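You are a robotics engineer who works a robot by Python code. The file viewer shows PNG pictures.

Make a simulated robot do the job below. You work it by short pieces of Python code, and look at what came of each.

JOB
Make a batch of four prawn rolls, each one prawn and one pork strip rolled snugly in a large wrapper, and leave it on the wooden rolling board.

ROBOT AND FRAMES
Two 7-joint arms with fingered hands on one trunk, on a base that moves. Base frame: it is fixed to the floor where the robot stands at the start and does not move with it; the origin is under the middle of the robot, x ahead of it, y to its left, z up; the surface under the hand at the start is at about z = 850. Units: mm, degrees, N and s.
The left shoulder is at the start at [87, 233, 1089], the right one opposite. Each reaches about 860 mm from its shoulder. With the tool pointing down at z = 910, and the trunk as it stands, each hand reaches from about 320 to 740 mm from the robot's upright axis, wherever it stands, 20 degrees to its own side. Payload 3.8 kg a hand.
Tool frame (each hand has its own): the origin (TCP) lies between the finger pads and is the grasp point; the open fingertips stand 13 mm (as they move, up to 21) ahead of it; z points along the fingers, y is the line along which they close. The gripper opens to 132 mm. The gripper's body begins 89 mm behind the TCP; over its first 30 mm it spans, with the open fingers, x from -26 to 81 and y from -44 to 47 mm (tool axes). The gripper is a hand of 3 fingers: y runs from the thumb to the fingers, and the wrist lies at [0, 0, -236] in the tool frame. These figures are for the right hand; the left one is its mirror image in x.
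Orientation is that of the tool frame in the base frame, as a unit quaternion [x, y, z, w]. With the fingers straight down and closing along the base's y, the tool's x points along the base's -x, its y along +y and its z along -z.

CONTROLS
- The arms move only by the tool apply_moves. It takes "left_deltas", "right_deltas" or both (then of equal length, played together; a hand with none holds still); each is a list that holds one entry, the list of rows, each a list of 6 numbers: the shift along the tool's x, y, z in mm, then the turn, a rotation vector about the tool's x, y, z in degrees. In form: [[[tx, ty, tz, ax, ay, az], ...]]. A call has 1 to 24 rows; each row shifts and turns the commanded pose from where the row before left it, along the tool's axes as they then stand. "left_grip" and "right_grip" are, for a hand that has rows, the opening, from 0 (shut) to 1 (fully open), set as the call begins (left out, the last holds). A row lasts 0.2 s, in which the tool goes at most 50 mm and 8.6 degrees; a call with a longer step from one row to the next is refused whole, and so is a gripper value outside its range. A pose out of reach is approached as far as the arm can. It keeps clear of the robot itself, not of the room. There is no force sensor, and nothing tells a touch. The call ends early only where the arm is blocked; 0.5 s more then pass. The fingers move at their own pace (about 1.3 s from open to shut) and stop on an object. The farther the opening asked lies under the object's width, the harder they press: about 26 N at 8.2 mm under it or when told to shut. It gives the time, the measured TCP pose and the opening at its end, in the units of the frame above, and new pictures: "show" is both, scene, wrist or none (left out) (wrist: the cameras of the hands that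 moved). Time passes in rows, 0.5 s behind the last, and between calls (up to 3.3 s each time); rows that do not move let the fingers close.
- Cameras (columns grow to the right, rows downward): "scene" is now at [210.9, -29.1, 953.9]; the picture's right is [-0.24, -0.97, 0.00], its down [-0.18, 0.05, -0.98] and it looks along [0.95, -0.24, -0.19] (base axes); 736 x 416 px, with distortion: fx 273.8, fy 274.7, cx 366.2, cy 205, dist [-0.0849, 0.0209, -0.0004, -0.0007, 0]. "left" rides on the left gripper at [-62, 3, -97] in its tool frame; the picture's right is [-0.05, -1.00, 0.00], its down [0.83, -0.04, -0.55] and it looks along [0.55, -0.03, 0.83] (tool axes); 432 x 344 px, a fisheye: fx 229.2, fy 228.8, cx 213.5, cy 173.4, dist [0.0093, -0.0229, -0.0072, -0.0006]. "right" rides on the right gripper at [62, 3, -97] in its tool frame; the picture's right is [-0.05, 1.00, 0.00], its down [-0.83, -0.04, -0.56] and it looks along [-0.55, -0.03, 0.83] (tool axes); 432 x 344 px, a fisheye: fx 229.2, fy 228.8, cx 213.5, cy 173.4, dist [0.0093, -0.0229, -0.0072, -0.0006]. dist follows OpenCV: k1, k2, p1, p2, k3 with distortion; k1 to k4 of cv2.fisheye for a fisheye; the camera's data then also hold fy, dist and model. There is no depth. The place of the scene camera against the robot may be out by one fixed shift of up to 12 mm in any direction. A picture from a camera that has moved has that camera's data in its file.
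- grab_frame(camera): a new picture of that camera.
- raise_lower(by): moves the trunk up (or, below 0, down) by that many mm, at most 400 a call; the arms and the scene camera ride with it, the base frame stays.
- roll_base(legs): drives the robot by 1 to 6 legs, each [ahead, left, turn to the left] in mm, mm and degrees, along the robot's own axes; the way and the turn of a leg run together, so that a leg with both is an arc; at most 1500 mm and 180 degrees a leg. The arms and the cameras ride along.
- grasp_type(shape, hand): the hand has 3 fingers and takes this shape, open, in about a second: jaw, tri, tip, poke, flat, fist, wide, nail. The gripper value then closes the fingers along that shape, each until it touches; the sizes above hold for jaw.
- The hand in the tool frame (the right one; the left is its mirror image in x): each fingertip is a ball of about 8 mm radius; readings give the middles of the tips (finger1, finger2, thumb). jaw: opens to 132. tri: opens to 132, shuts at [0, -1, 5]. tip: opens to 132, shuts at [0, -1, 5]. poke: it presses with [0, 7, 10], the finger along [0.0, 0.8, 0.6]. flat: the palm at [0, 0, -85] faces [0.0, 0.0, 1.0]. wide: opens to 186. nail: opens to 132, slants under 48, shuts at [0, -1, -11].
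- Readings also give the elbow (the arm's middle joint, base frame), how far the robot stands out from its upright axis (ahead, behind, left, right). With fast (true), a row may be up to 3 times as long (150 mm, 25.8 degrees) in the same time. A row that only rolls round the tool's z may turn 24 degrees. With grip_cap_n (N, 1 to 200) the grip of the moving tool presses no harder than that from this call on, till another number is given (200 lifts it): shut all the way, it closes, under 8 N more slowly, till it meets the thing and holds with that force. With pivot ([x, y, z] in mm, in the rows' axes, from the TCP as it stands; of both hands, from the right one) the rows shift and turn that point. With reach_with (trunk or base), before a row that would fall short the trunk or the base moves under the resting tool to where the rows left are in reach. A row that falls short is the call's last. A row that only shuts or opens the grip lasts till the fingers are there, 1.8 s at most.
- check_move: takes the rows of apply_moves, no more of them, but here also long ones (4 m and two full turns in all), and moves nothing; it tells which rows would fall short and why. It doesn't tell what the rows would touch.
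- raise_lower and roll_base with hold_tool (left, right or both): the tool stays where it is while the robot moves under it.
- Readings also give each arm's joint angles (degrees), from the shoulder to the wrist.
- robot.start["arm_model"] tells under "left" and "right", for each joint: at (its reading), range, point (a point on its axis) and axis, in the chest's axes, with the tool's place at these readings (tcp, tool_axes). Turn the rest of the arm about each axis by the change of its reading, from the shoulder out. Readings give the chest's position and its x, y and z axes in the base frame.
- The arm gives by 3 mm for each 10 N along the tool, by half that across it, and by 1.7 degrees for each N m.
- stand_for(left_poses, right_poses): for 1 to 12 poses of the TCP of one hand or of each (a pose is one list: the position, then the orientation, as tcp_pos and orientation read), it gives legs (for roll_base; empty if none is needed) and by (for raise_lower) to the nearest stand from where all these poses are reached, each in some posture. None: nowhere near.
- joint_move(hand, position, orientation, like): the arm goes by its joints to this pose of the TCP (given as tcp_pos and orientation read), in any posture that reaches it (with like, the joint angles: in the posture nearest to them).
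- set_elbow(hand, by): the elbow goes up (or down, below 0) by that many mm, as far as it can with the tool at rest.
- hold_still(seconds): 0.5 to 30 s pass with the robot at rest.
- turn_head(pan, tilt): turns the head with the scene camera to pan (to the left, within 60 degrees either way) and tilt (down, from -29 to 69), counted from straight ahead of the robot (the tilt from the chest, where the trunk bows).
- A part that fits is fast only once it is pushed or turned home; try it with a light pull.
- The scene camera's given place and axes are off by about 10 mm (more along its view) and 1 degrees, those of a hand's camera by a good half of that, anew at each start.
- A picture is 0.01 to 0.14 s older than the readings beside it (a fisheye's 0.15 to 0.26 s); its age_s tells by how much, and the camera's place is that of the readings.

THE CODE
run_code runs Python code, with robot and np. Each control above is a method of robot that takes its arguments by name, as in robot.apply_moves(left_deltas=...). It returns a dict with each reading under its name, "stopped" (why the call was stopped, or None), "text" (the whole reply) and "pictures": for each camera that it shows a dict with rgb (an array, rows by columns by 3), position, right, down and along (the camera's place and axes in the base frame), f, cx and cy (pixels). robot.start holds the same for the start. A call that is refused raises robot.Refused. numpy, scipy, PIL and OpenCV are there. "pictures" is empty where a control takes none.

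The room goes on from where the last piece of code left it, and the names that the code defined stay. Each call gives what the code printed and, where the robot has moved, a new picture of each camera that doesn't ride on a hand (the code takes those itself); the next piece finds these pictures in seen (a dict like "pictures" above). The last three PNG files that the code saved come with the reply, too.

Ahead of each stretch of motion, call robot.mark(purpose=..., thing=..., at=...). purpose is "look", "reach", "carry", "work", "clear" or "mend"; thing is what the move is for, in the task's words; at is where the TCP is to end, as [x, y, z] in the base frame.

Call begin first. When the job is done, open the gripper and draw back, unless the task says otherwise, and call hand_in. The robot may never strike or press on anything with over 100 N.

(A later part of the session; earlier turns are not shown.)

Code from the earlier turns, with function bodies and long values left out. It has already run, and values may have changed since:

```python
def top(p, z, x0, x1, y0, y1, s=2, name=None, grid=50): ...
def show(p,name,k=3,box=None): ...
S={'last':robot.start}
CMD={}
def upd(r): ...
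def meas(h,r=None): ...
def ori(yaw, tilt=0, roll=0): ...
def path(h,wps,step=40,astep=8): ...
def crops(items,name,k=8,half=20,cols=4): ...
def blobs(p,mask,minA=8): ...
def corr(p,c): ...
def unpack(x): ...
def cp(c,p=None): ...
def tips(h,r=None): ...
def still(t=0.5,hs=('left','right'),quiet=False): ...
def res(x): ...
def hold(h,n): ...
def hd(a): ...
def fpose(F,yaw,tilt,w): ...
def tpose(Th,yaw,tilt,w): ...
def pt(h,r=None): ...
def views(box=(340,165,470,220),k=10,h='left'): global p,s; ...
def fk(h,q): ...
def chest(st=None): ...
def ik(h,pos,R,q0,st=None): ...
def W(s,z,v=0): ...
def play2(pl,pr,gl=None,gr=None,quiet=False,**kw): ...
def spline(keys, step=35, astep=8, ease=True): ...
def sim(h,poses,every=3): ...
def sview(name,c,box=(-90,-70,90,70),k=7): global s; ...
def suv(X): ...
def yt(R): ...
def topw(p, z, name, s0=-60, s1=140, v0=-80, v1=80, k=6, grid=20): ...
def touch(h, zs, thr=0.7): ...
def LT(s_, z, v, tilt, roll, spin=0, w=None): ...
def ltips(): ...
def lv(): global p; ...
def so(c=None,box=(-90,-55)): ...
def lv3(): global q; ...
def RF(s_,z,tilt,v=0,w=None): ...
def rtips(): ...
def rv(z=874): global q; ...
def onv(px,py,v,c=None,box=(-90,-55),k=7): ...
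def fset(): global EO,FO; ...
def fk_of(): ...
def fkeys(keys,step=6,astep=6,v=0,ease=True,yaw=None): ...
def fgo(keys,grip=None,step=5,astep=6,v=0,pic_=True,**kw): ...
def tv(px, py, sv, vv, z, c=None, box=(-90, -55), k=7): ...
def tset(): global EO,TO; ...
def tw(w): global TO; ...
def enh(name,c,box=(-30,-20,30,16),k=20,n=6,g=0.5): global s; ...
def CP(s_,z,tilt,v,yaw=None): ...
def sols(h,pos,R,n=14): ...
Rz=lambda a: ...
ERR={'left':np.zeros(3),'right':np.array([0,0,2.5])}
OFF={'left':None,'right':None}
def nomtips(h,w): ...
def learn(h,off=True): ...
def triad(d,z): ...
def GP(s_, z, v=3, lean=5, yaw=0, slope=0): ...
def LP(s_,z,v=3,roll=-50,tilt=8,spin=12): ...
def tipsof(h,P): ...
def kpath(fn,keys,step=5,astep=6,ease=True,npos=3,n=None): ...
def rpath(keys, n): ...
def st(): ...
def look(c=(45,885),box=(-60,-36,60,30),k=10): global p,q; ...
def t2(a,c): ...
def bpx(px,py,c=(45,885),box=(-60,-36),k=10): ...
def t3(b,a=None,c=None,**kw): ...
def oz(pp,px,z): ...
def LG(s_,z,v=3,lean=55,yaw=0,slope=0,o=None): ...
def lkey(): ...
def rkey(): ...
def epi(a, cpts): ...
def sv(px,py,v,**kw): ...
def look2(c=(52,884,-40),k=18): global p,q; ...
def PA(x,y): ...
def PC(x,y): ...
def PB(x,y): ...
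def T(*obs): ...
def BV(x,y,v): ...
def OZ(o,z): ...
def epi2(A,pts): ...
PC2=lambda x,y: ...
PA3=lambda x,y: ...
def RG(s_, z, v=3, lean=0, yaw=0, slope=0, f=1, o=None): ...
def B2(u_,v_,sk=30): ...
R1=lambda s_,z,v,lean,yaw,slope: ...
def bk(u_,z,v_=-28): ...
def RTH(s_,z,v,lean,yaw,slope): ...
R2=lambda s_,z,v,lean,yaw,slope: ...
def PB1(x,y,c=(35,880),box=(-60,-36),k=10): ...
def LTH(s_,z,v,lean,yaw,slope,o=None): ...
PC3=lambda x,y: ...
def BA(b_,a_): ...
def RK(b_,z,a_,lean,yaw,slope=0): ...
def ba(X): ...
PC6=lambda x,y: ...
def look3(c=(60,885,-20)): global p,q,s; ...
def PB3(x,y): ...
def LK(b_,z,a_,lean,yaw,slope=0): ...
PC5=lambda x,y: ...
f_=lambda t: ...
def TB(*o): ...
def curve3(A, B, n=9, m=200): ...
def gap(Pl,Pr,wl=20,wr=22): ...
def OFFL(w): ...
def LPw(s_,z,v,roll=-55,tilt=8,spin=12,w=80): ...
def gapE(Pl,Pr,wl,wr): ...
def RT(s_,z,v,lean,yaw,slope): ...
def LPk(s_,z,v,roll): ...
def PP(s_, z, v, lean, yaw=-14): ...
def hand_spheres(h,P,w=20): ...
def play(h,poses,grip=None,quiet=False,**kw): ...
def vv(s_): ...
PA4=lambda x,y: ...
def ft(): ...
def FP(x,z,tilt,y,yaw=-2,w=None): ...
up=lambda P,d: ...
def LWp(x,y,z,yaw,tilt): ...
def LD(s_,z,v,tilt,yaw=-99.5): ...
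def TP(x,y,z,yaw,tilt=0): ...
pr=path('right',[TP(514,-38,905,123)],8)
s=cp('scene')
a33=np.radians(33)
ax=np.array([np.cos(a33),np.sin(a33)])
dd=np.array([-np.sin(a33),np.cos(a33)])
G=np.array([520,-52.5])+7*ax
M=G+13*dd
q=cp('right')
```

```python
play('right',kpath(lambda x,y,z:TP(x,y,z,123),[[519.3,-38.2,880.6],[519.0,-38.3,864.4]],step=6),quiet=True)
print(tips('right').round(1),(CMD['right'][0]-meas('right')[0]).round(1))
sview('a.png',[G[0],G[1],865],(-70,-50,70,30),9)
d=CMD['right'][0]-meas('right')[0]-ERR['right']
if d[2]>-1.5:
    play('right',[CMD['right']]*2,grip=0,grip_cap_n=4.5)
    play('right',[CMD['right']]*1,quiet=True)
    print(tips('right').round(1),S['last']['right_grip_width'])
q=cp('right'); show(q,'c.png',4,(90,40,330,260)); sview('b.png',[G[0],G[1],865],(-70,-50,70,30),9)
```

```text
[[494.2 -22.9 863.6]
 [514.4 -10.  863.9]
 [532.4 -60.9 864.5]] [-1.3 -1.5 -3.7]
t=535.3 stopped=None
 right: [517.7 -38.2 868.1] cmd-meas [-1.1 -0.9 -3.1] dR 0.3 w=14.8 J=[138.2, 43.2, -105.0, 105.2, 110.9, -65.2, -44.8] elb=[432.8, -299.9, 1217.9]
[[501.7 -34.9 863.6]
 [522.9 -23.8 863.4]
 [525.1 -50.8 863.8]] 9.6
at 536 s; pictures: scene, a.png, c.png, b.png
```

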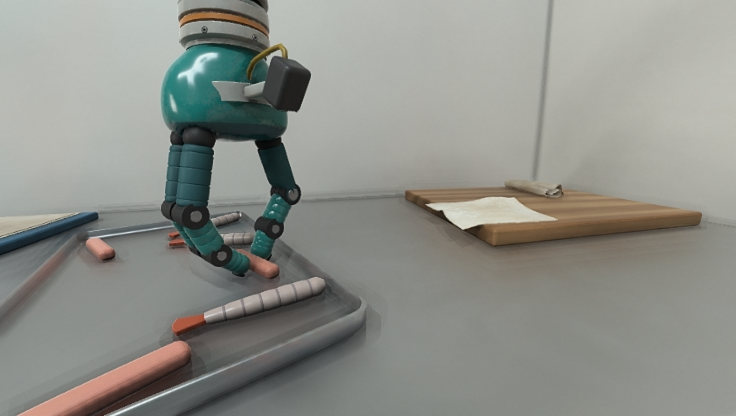

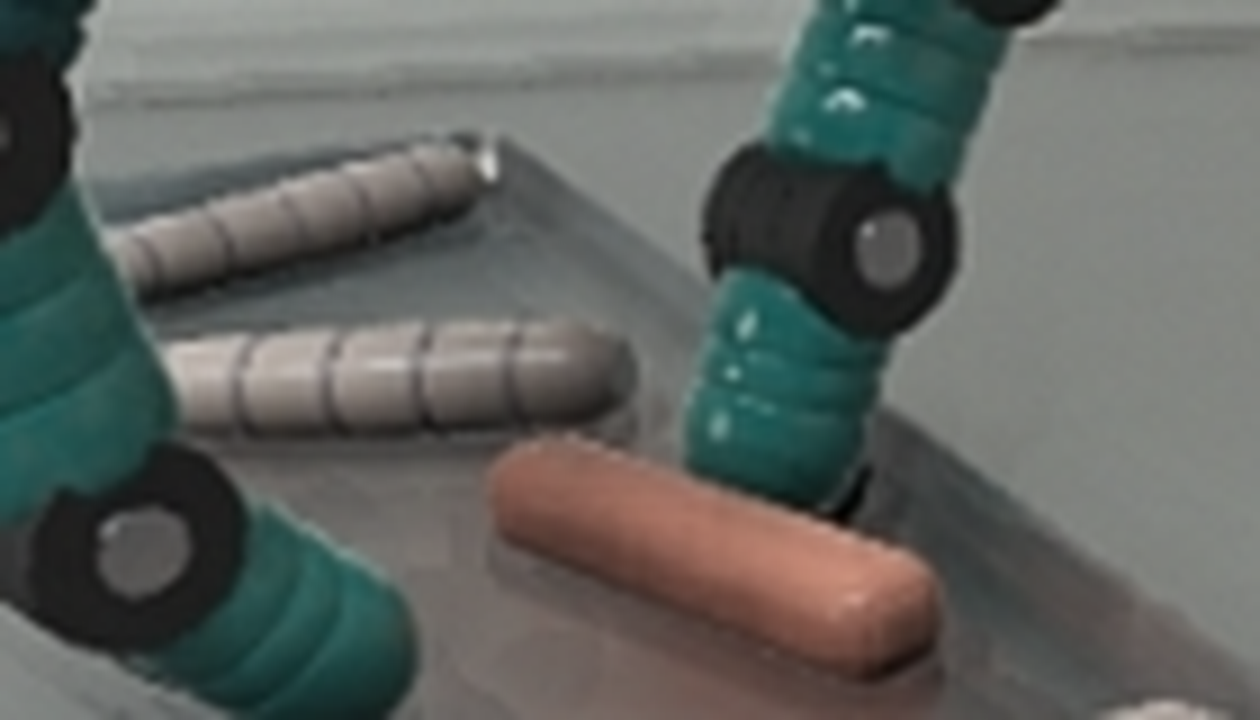

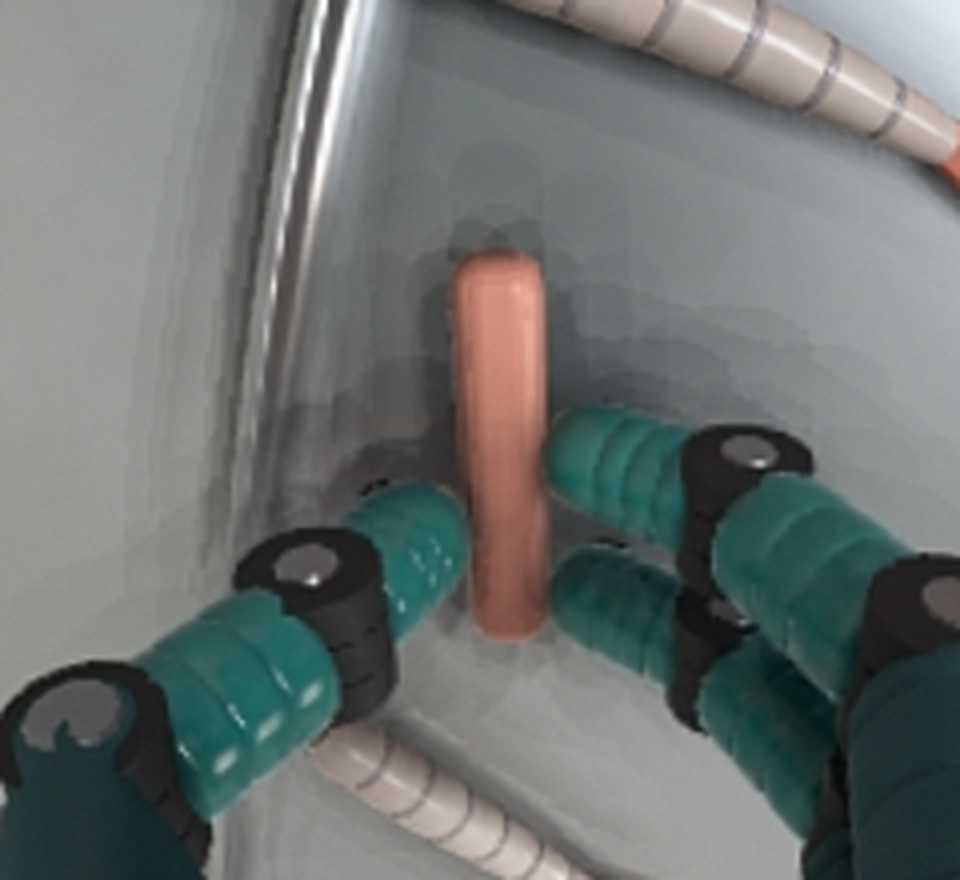

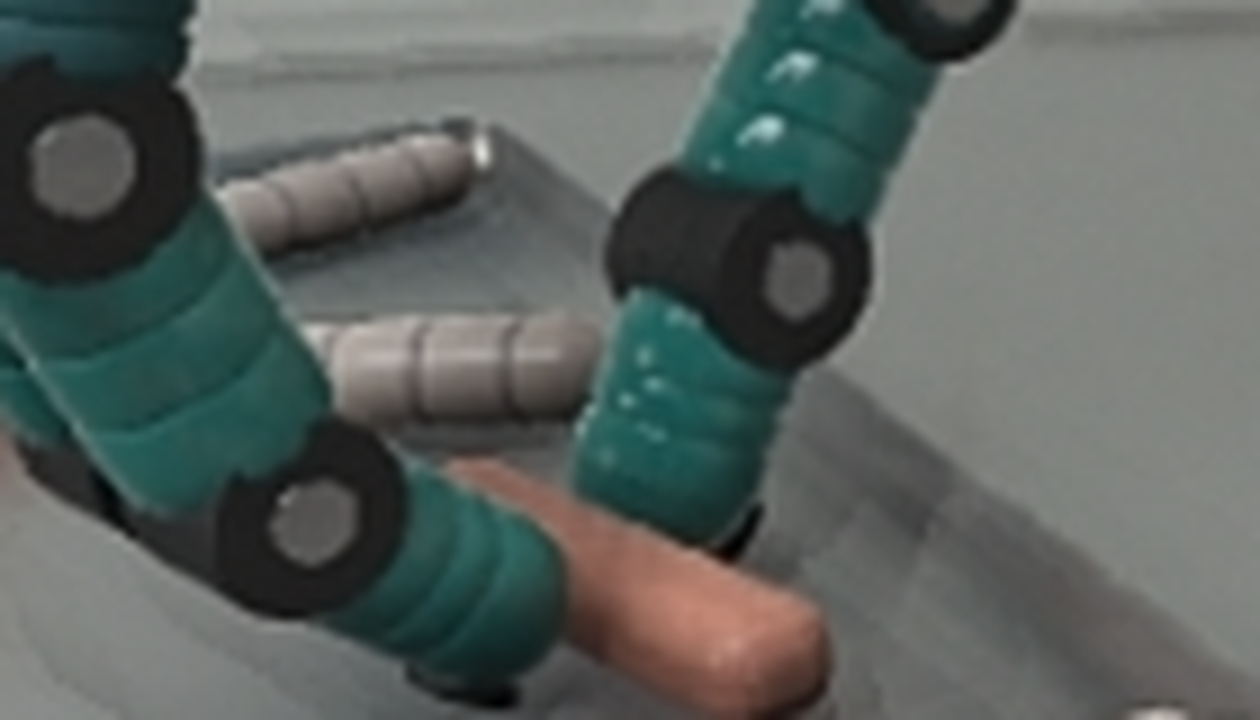

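```python
X=W(42.5,892,10.5)
robot.mark(purpose="carry",thing="pork strip",at=[float(X[0]),float(X[1]),884.0])
play('right',kpath(TP,[[519,-38.3,864.4,123],[519,-38.5,880,123],[523,-62,908,118],[545,-200,915,95],[X[0]-1,X[1]+18,904,78.5],[X[0],X[1],892,77]],step=28,astep=7))
learn('right'); st()
q=cp('right'); show(q,'a.png',4,(90,40,330,260)); topw(q,868,'c.png',-40,130,-70,80,6); sview('b.png',W(45,880,0),(-60,-40,60,30),10)
```

```text
t=539.1 stopped=None
 right: [ 558.3 -320.5  895.9] cmd-meas [-0.4  0.4 -3.3] dR 0.4 w=9.5 J=[139.9, 81.3, -116.2, 104.8, 110.1, -72.5, -37.7] elb=[317.1, -479.9, 1209.2]
L [[-542.4, -26.5, 930.5], [-566.4, -30.0, 930.5], [-551.2, -66.3, 924.8]] w 20.0 d [-0.4  2.9  2.2] elb [343.8, 497.6, 1157.3]
R [[31.5, -1.8, 891.2], [35.3, 21.8, 891.1], [58.2, 8.1, 891.9]] w 9.5 d [-0.4  0.4 -3.3] elb [317.1, -479.9, 1209.2]
at 539 s; pictures: scene, a.png, c.png, b.png
```

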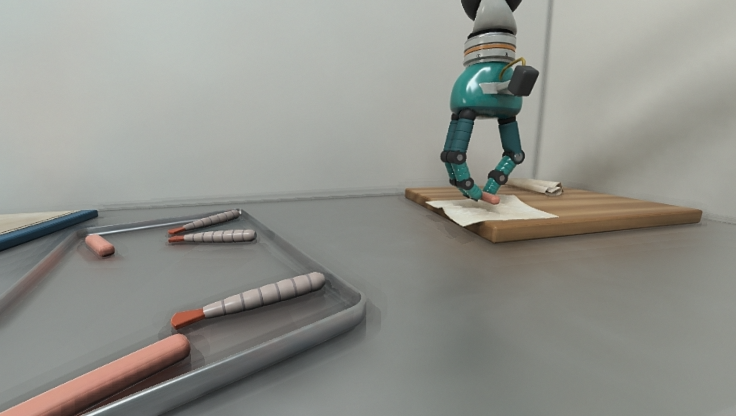

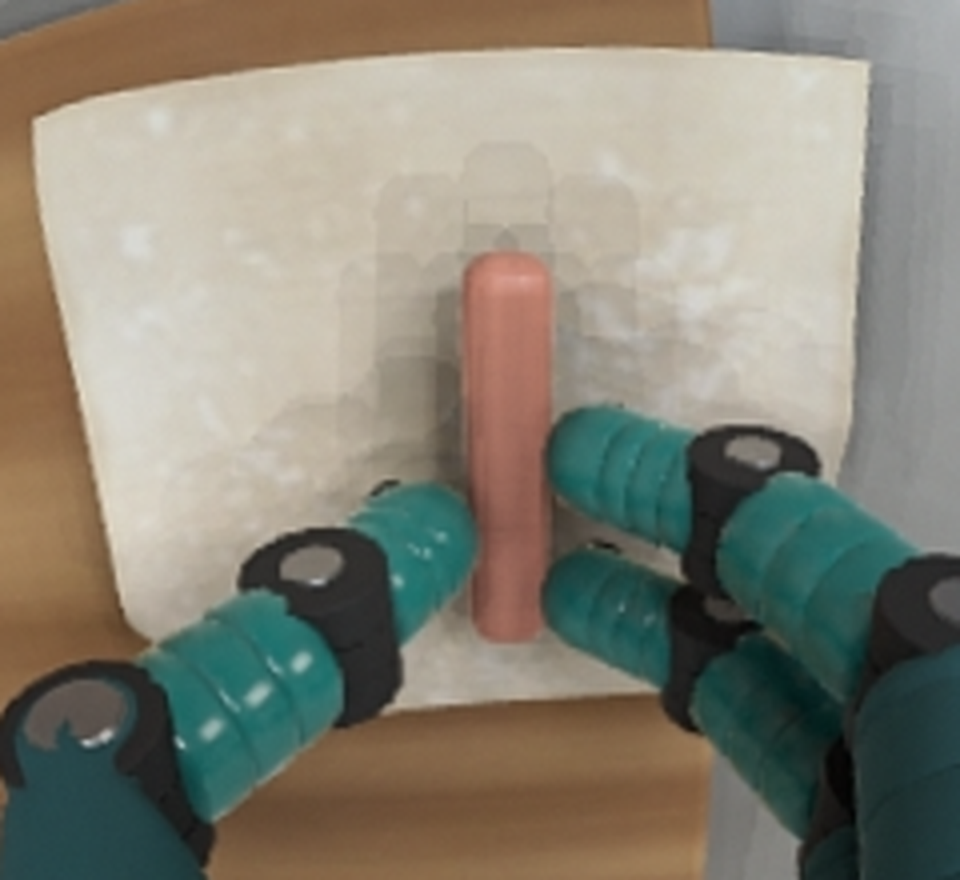

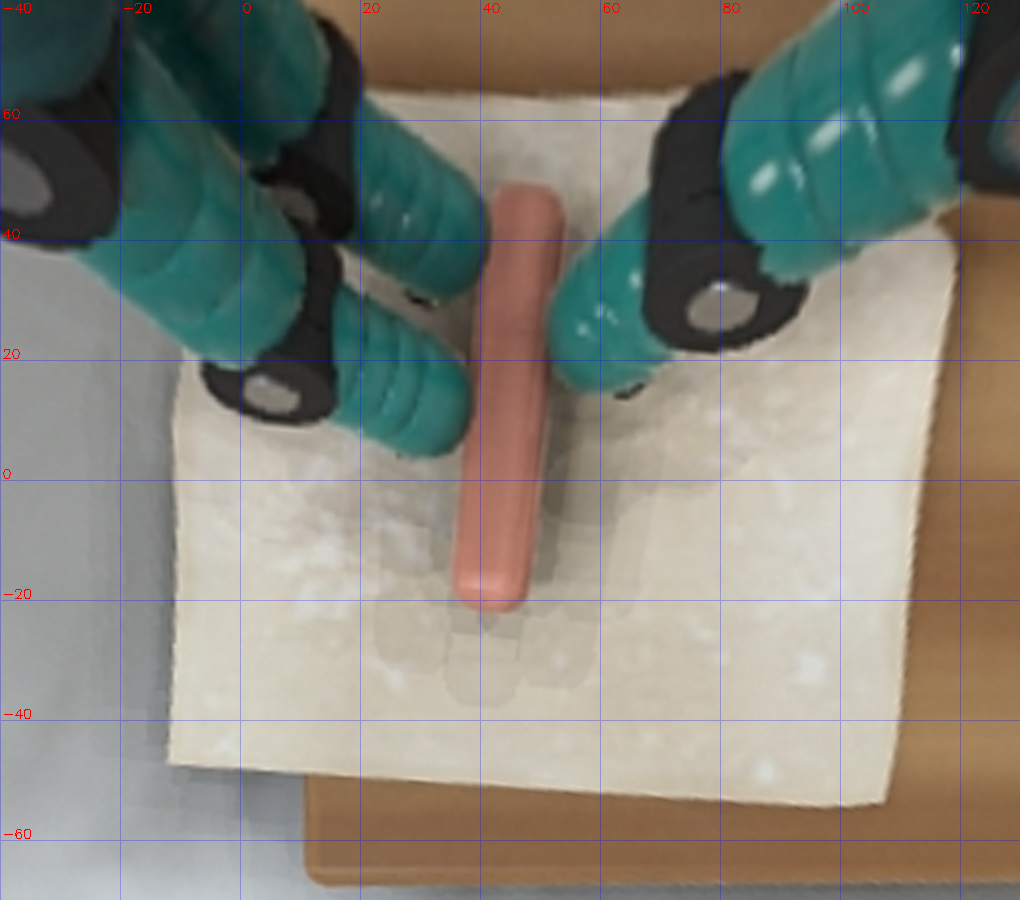

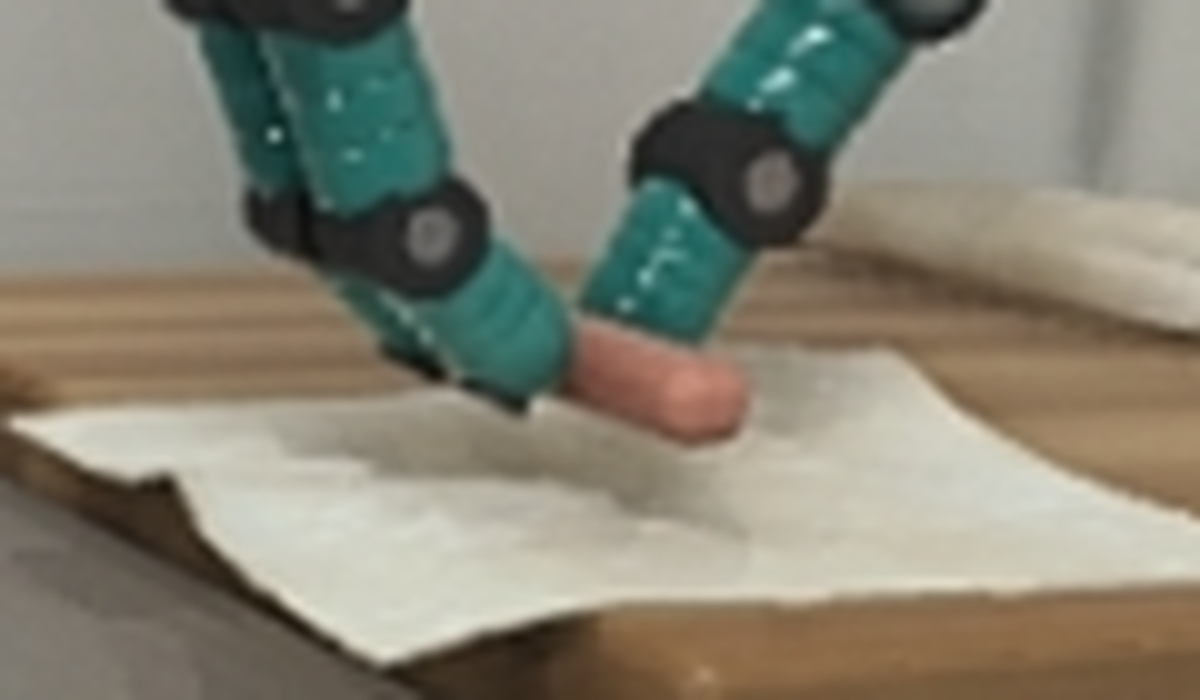

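```python
def PW(s_,z,v,yaw,tilt=0):
    X=W(s_,z,v); return TP(X[0],X[1],X[2],yaw,tilt)
print(suv(meas('right')[0]))
play('right',kpath(PW,[[45.3,891.4,9,77],[43.5,885,10,78],[43,880.8,10,78.3]],step=5),quiet=True); st()
sview('a.png',W(45,880,0),(-60,-40,60,30),10)
robot.mark(purpose="clear",thing="pork strip",at=W(43,900,10).tolist())
play('right',[CMD['right']],grip=20/132,grip_cap_n=200,quiet=True); st()
q=cp('right'); topw(q,872,'c.png',-40,130,-70,80,6); sview('b.png',W(45,880,0),(-60,-40,60,30),10)
```

```text
[ 43.9   9.1 895.9]
L [[-542.5, -26.5, 930.6], [-566.5, -30.0, 930.6], [-551.3, -66.3, 924.9]] w 20.0 d [-0.4  2.8  2.1] elb [343.5, 497.5, 1161.3]
R [[29.1, -0.5, 880.5], [32.2, 23.2, 880.3], [55.5, 10.1, 881.2]] w 9.5 d [-1.4 -0.8 -3.2] elb [323.2, -478.6, 1211.2]
L [[-542.5, -26.5, 930.5], [-566.5, -30.0, 930.5], [-551.3, -66.3, 924.8]] w 20.0 d [-0.4  2.8  2.2] elb [343.5, 497.5, 1161.3]
R [[23.0, -0.3, 880.9], [22.6, 22.7, 880.7], [60.2, 9.9, 881.4]] w 21.3 d [-1.5 -0.7 -3.4] elb [323.2, -478.6, 1211.2]
at 541 s; pictures: scene, a.png, c.png, b.png
```

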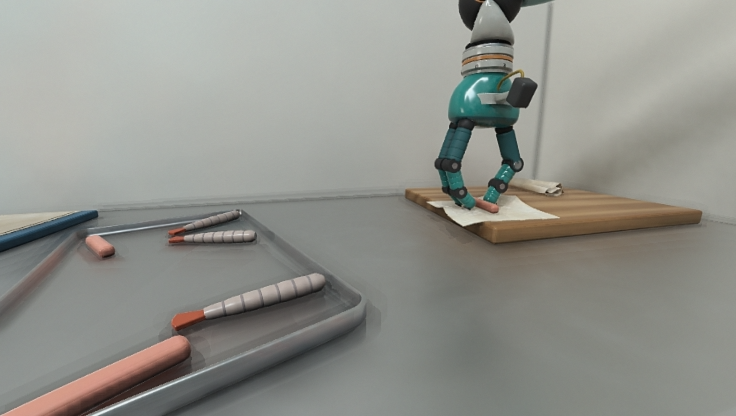

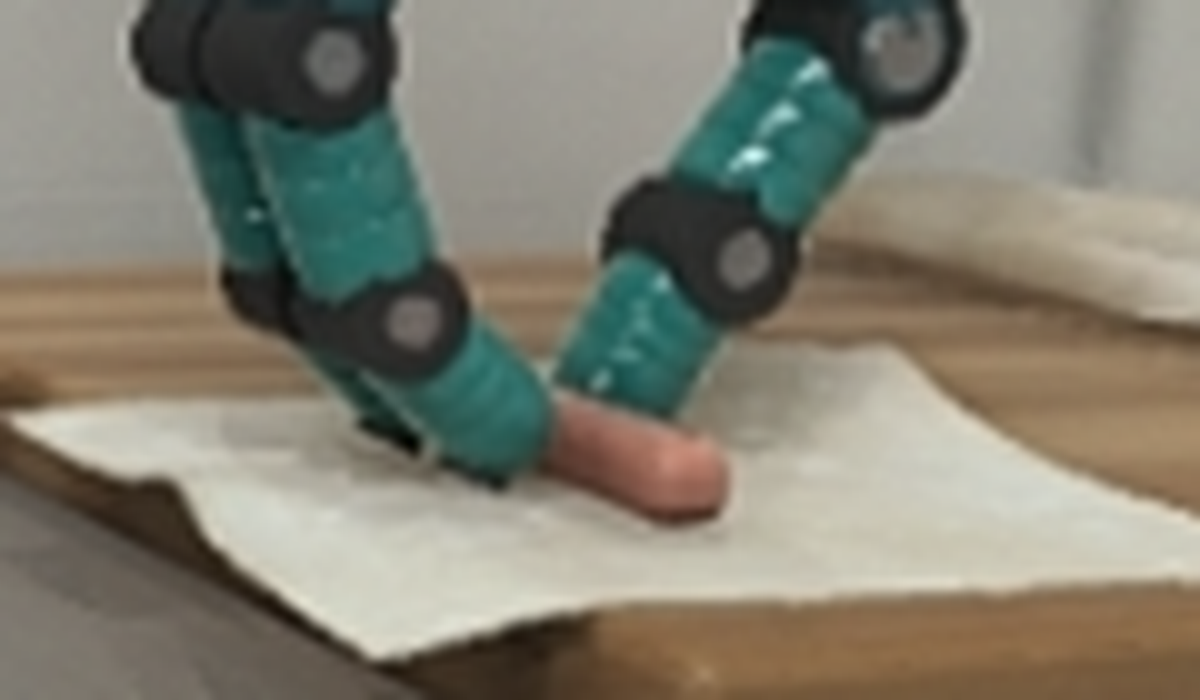

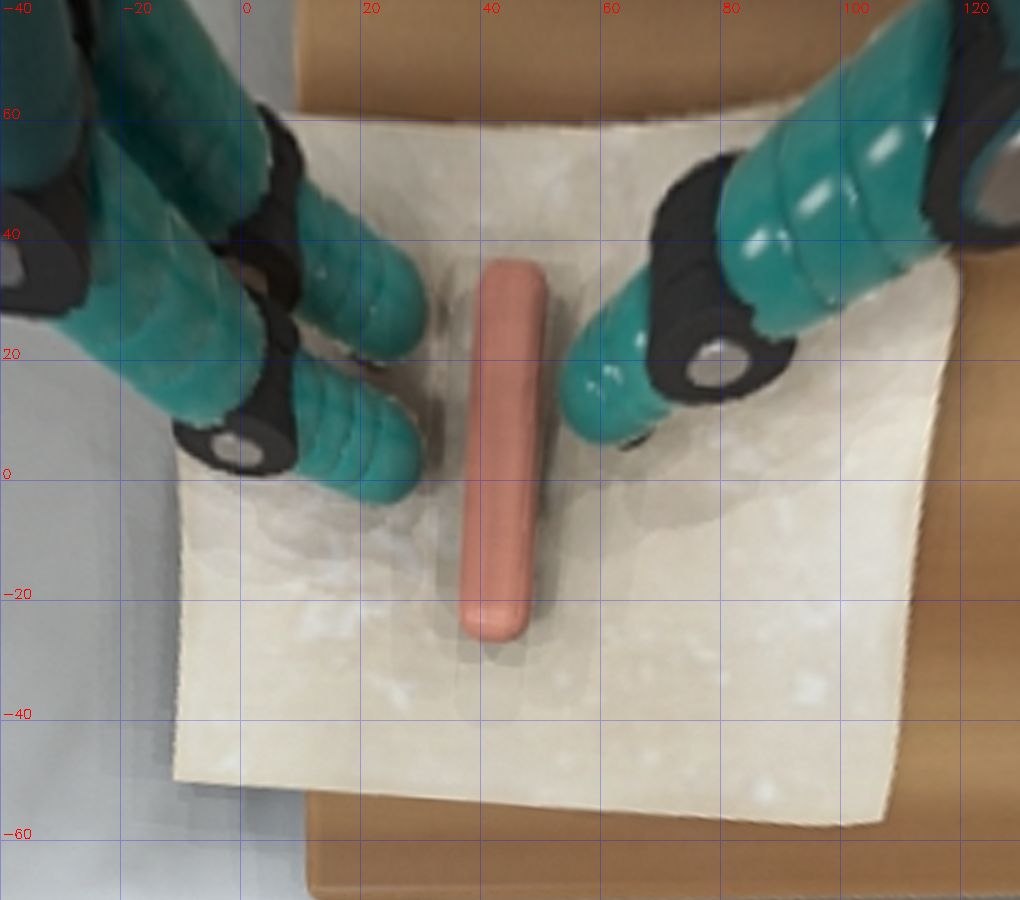

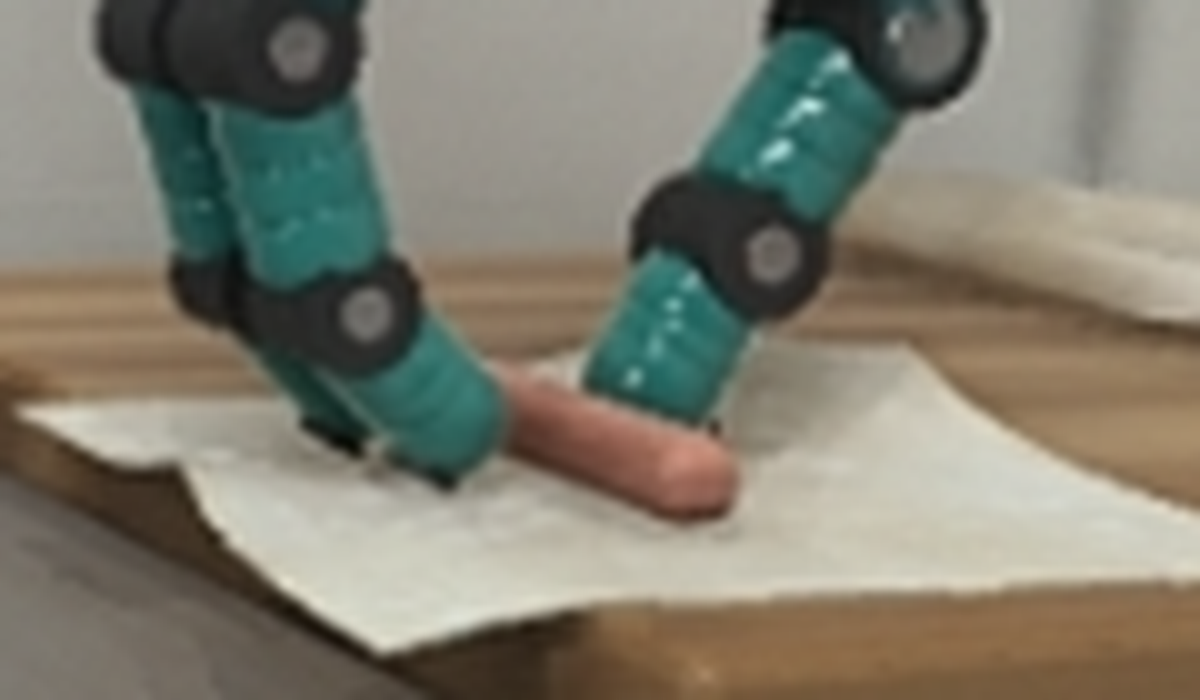

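```python
hd=np.array([573,-43.5]); tl=np.array([597,39]); ax=(tl-hd)/np.linalg.norm(tl-hd); G=hd+37*ax; yw=np.degrees(np.arctan2(ax[1],ax[0]))+90
X=W(43,880.8,10)
robot.mark(purpose="reach",thing="prawn",at=[float(G[0]),float(G[1]),869.0])
P=kpath(TP,[[X[0],X[1],880.8,78.3],[X[0],X[1]+1,897,78.3],[563,-285,918,88],[574,-150,925,128],[G[0],G[1]-22,905,yw-4],[G[0],G[1],883,yw]],step=28,astep=8)
sim('right',P)
play('right',P[:2],quiet=True); play('right',P[2:],grip=30/132)
learn('right'); print(tips('right').round(1),G,yw)
q=cp('right'); show(q,'a.png',4,(90,40,330,260)); top(q,859,520,660,-70,70,7,'c.png',10); sview('b.png',[G[0],G[1],865],(-70,-50,70,30),9)
```

```text
0 [ 559. -318.  896.] [ 140.   81. -117.  105.  111.  -72.  -39.] 0.0 [ 320. -477. 1214.]
3 [ 566. -249.  923.] [ 142.   73. -112.  104.  114.  -74.  -51.] 0.0 [ 350. -443. 1229.]
6 [ 572. -171.  926.] [ 141.   62. -107.  101.  115.  -74.  -66.] 0.0 [ 387. -396. 1231.]
9 [579. -91. 921.] [ 139.   50. -102.   95.  115.  -75.  -82.] 0.0 [ 421. -336. 1223.]
12 [582. -16. 895.] [136.  37. -99.  86. 114. -74. -95.] 0.0 [ 445. -273. 1200.]
13 [582.  -7. 884.] [ 135.   36. -100.   85.  113.  -74.  -96.] 0.0 [ 449. -265. 1193.]
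t=545.1 stopped=None
 right: [584.9  -6.9 888.5] cmd-meas [-2.5 -0.6 -4.3] dR 0.2 w=31.1 J=[134.1, 35.8, -98.8, 84.8, 112.7, -74.3, -96.0] elb=[447.8, -265.8, 1193.1]
[[560.  -12.2 884.2]
 [566.1  11.4 883.4]
 [607.9 -13.6 884.6]] [583.3  -8. ] 163.7798063043972
at 545 s; pictures: scene, a.png, c.png, b.png
```

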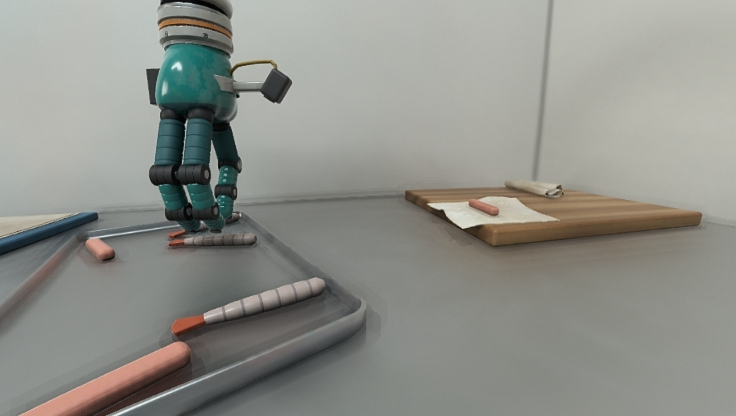

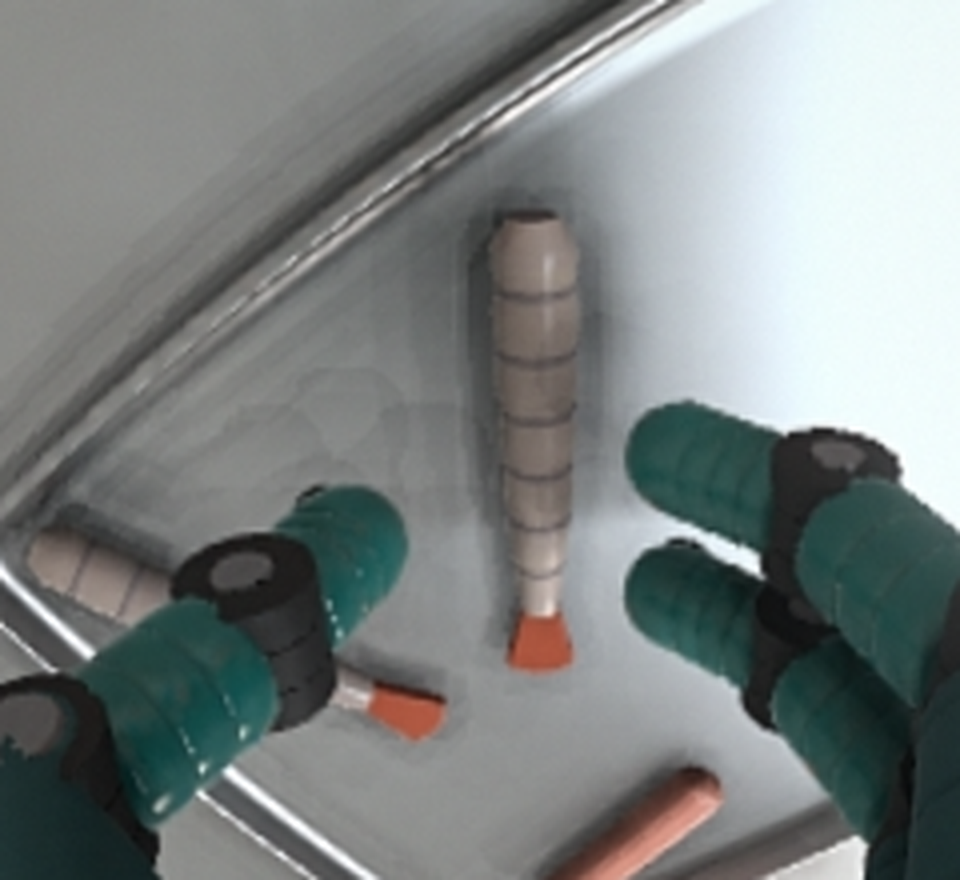

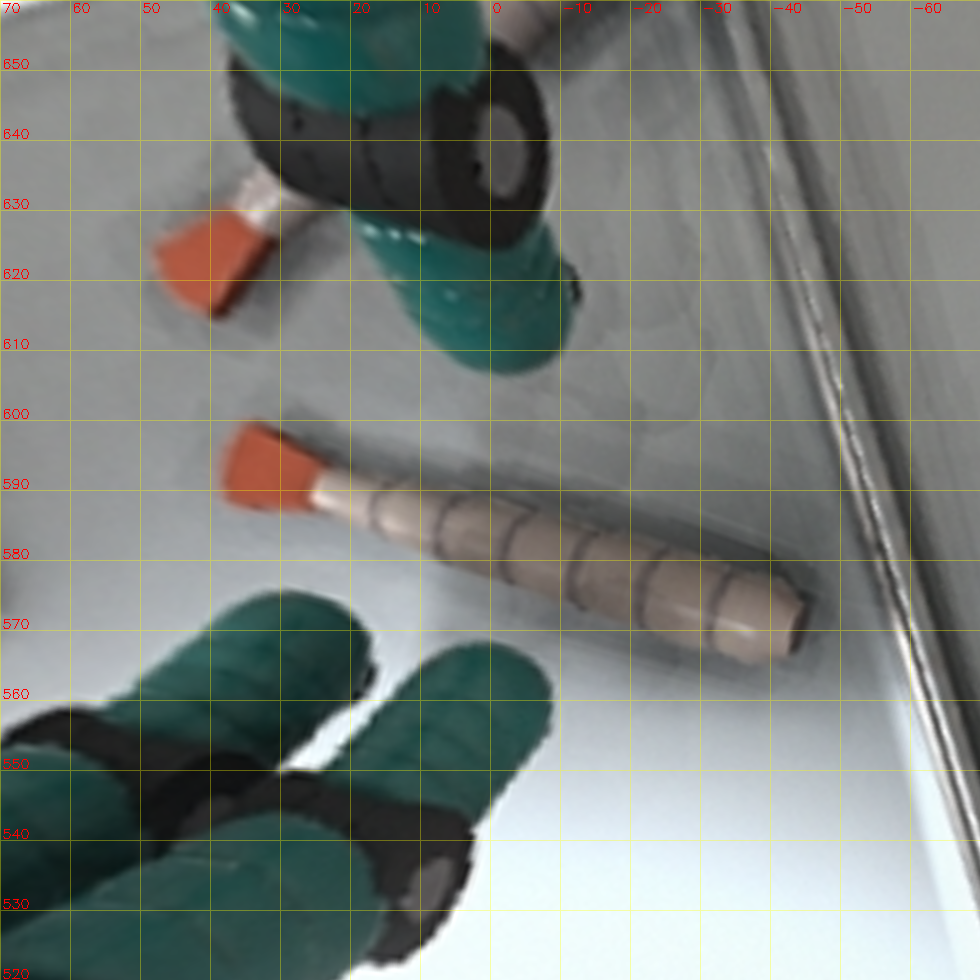

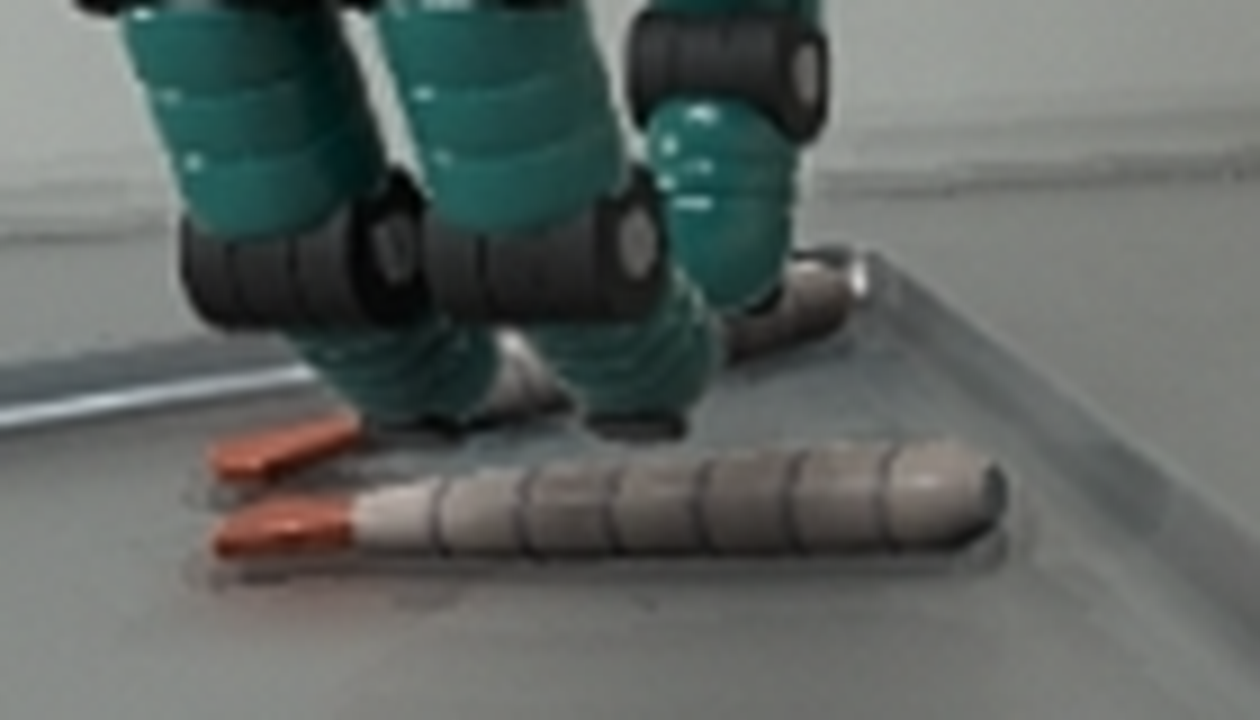

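```python
G=np.array([579.8,-13.5])
play('right',kpath(TP,[[585,-7,884,yw],[581,-12,874,164.3],[G[0],G[1],863.9,164.5]],step=7),quiet=True)
print(tips('right').round(1),(CMD['right'][0]-meas('right')[0]).round(1))
d=CMD['right'][0]-meas('right')[0]-ERR['right']
if d[2]>-1.5:
    play('right',[CMD['right']]*3,grip=0,grip_cap_n=4.5)
    print(tips('right').round(1),S['last']['right_grip_width'])
q=cp('right'); show(q,'c.png',4,(90,40,330,260)); sview('b.png',[G[0],G[1],865],(-70,-50,70,30),9)
```

```text
[[553.1 -19.1 862.5]
 [559.1   4.5 861.8]
 [601.  -20.1 862.9]] [-1.2 -0.3 -2.7]
t=547.5 stopped=None
 right: [579.6 -12.7 869.1] cmd-meas [-2.8 -1.2 -5. ] dR 0.6 w=13.0 J=[132.4, 36.6, -99.5, 87.7, 110.2, -72.0, -94.6] elb=[449.8, -271.6, 1182.8]
[[564.1 -21.1 863.9]
 [570.2   2.4 864.4]
 [593.8 -17.5 864.3]] 13.0
at 547 s; pictures: scene, c.png, b.png
```

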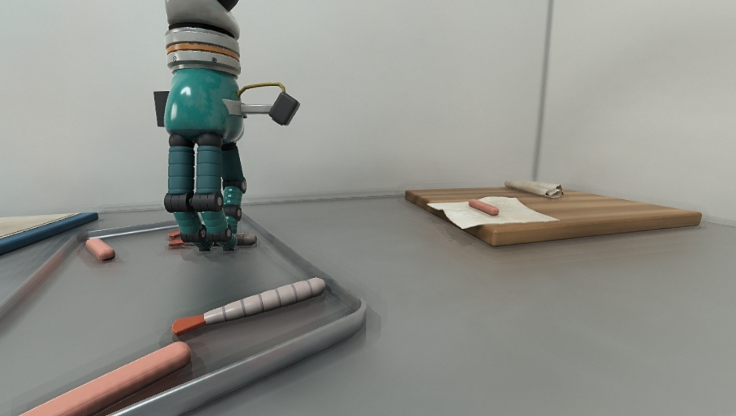

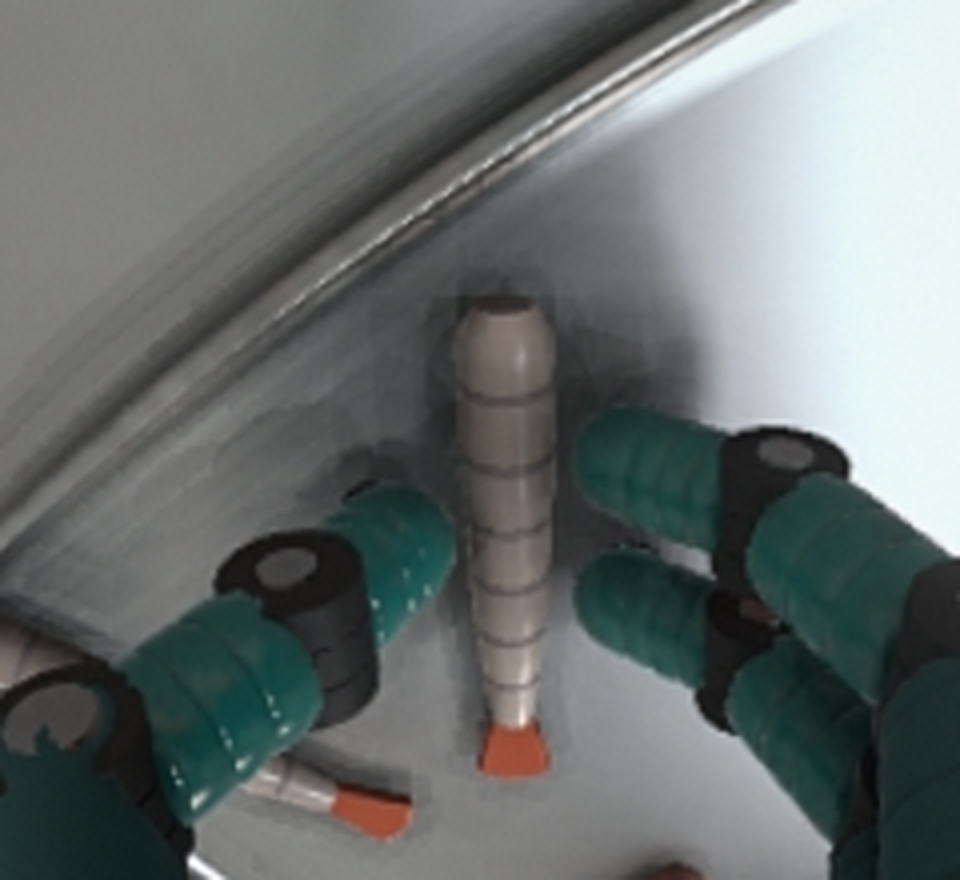

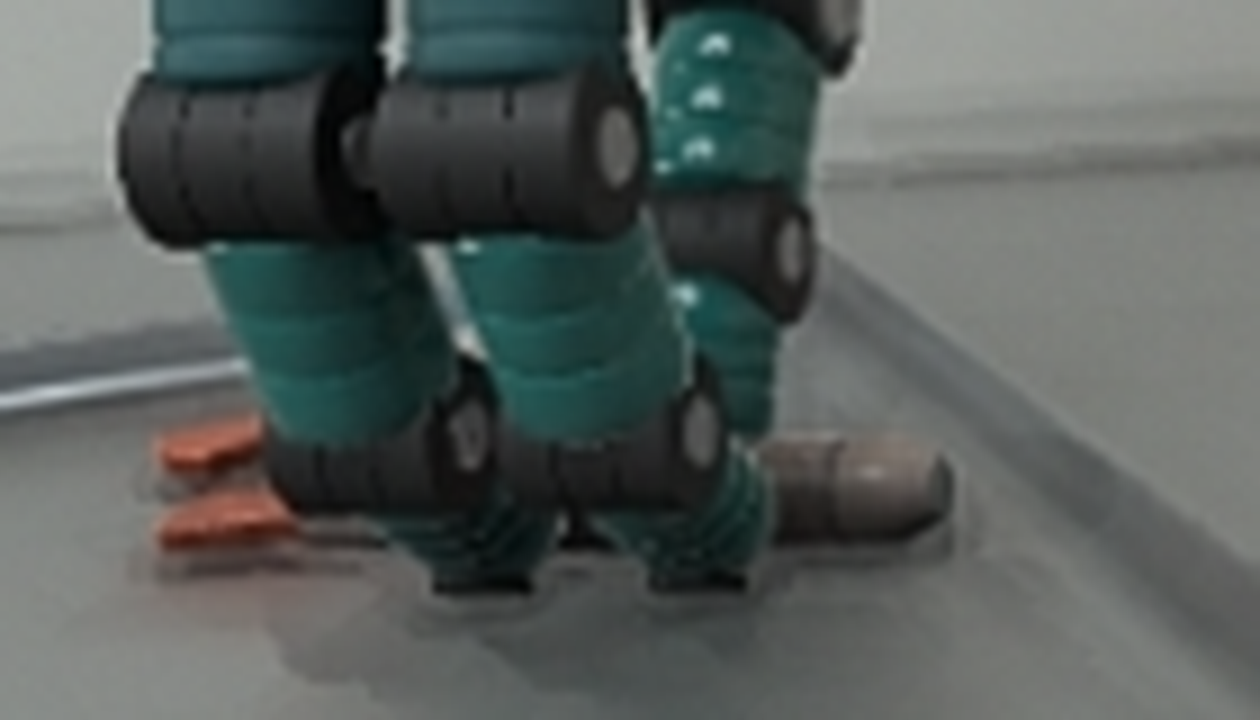

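```python
X=W(56,895,-8)
robot.mark(purpose="carry",thing="prawn",at=[float(X[0]),float(X[1]),888.0])
P=kpath(TP,[[G[0],G[1],863.9,164.5],[G[0],G[1]-1,882,164.5]],step=8)
play('right',[CMD['right']]+P); print(tips('right').round(1))
q=cp('right'); show(q,'c.png',4,(90,40,330,260)); sview('b.png',[G[0],G[1],875],(-70,-50,70,30),9)
```

```text
t=548.8 stopped=None
 right: [577.5 -13.7 884.9] cmd-meas [-0.7 -1.2 -2.7] dR 0.3 w=10.1 J=[133.8, 37.3, -99.0, 87.6, 112.1, -73.3, -95.9] elb=[446.6, -273.7, 1195.6]
[[563.  -21.7 879.5]
 [569.6   0.9 879.9]
 [590.9 -16.7 880.7]]
at 549 s; pictures: scene, c.png, b.png
```

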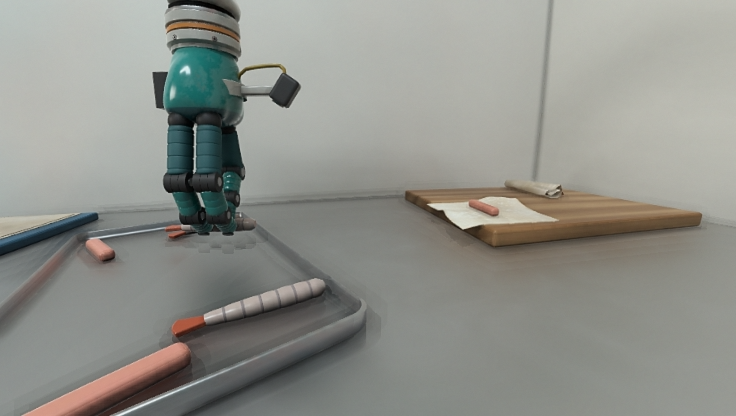

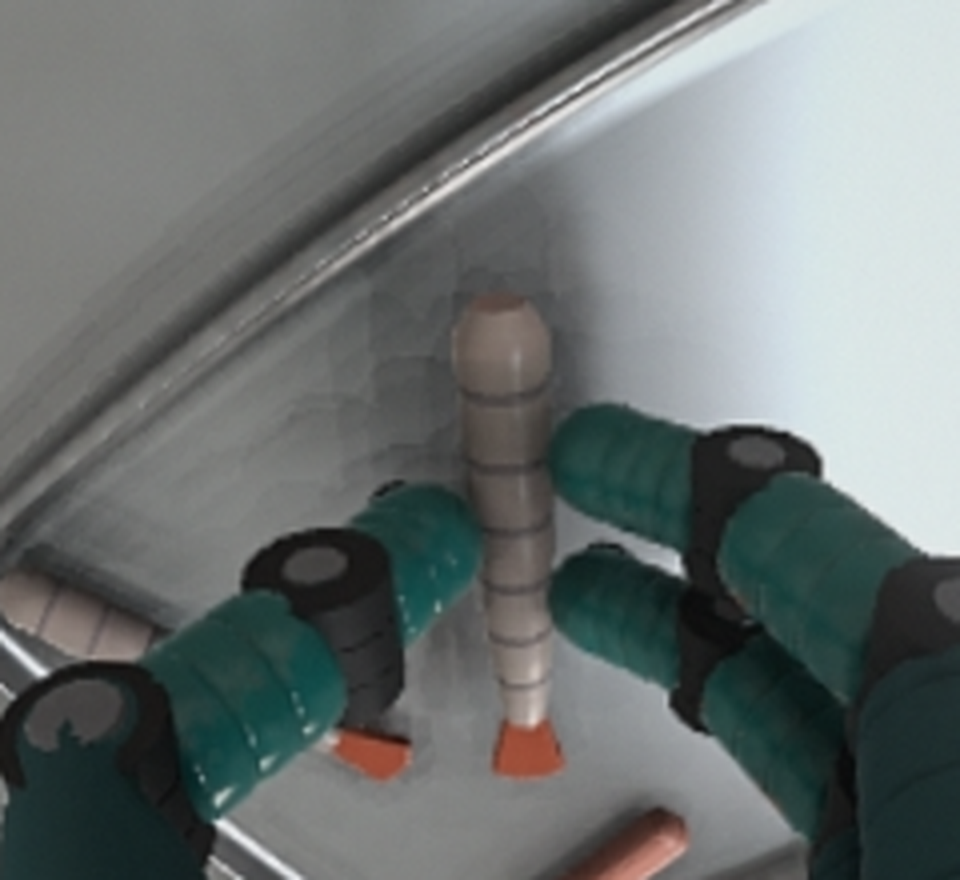

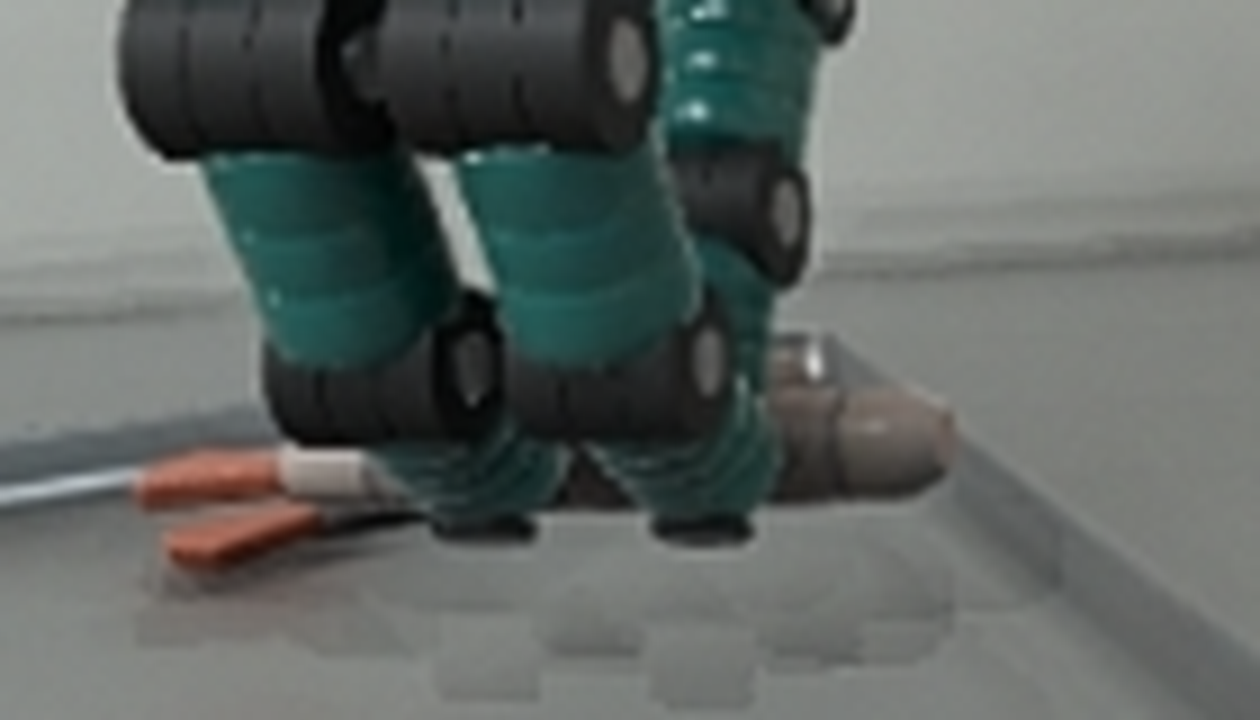

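```python
X=W(58.5,897,-6.5)
P=kpath(TP,[[G[0],G[1]-1,882,164.5,0],[579,-25,903,161,0],[572,-110,922,138,4],[556,-250,922,98,12],[X[0]+1,X[1]+10,906,78,17.5],[X[0],X[1],897,76.5,18]],step=28,astep=8)
sim('right',P)
play('right',P); learn('right'); st()
q=cp('right'); topw(q,892,'a.png',-10,110,-60,60,8,10); topw(q,874,'c.png',-10,110,-60,60,8,10); sview('b.png',W(50,880,0),(-60,-40,60,30),10)
```

```text
0 [577. -19. 895.] [135.  39. -99.  88. 113. -74. -95.] 0.0 [ 444. -278. 1201.]
3 [571. -91. 921.] [ 137.   51. -101.   95.  117.  -75.  -82.] 0.0 [ 420. -342. 1219.]
6 [ 564. -170.  922.] [ 136.   65. -104.  100.  119.  -73.  -70.] 0.0 [ 382. -411. 1219.]
9 [ 554. -249.  922.] [ 136.   80. -108.  104.  120.  -71.  -59.] 0.0 [ 327. -473. 1211.]
12 [ 539. -324.  906.] [ 134.   94. -111.  107.  120.  -65.  -51.] 0.0 [ 260. -520. 1191.]
13 [ 538. -334.  897.] [ 133.   95. -112.  107.  120.  -64.  -52.] 0.0 [ 254. -523. 1188.]
t=552.0 stopped=None
 right: [ 538.2 -331.3  899.3] cmd-meas [-0.4 -2.5 -2.2] dR 0.2 w=10.0 J=[131.0, 95.6, -108.7, 107.7, 119.1, -64.8, -50.7] elb=[255.7, -526.3, 1183.6]
L [[-542.4, -26.4, 930.5], [-566.4, -29.9, 930.5], [-551.3, -66.2, 924.8]] w 20.0 d [-0.5  2.9  2.2] elb [342.7, 497.6, 1161.0]
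R [[44.2, -19.6, 897.9], [46.5, 3.8, 897.6], [69.6, -9.2, 891.0]] w 10.0 d [-0.4 -2.5 -2.2] elb [255.7, -526.3, 1183.6]
at 552 s; pictures: scene, a.png, c.png, b.png
```

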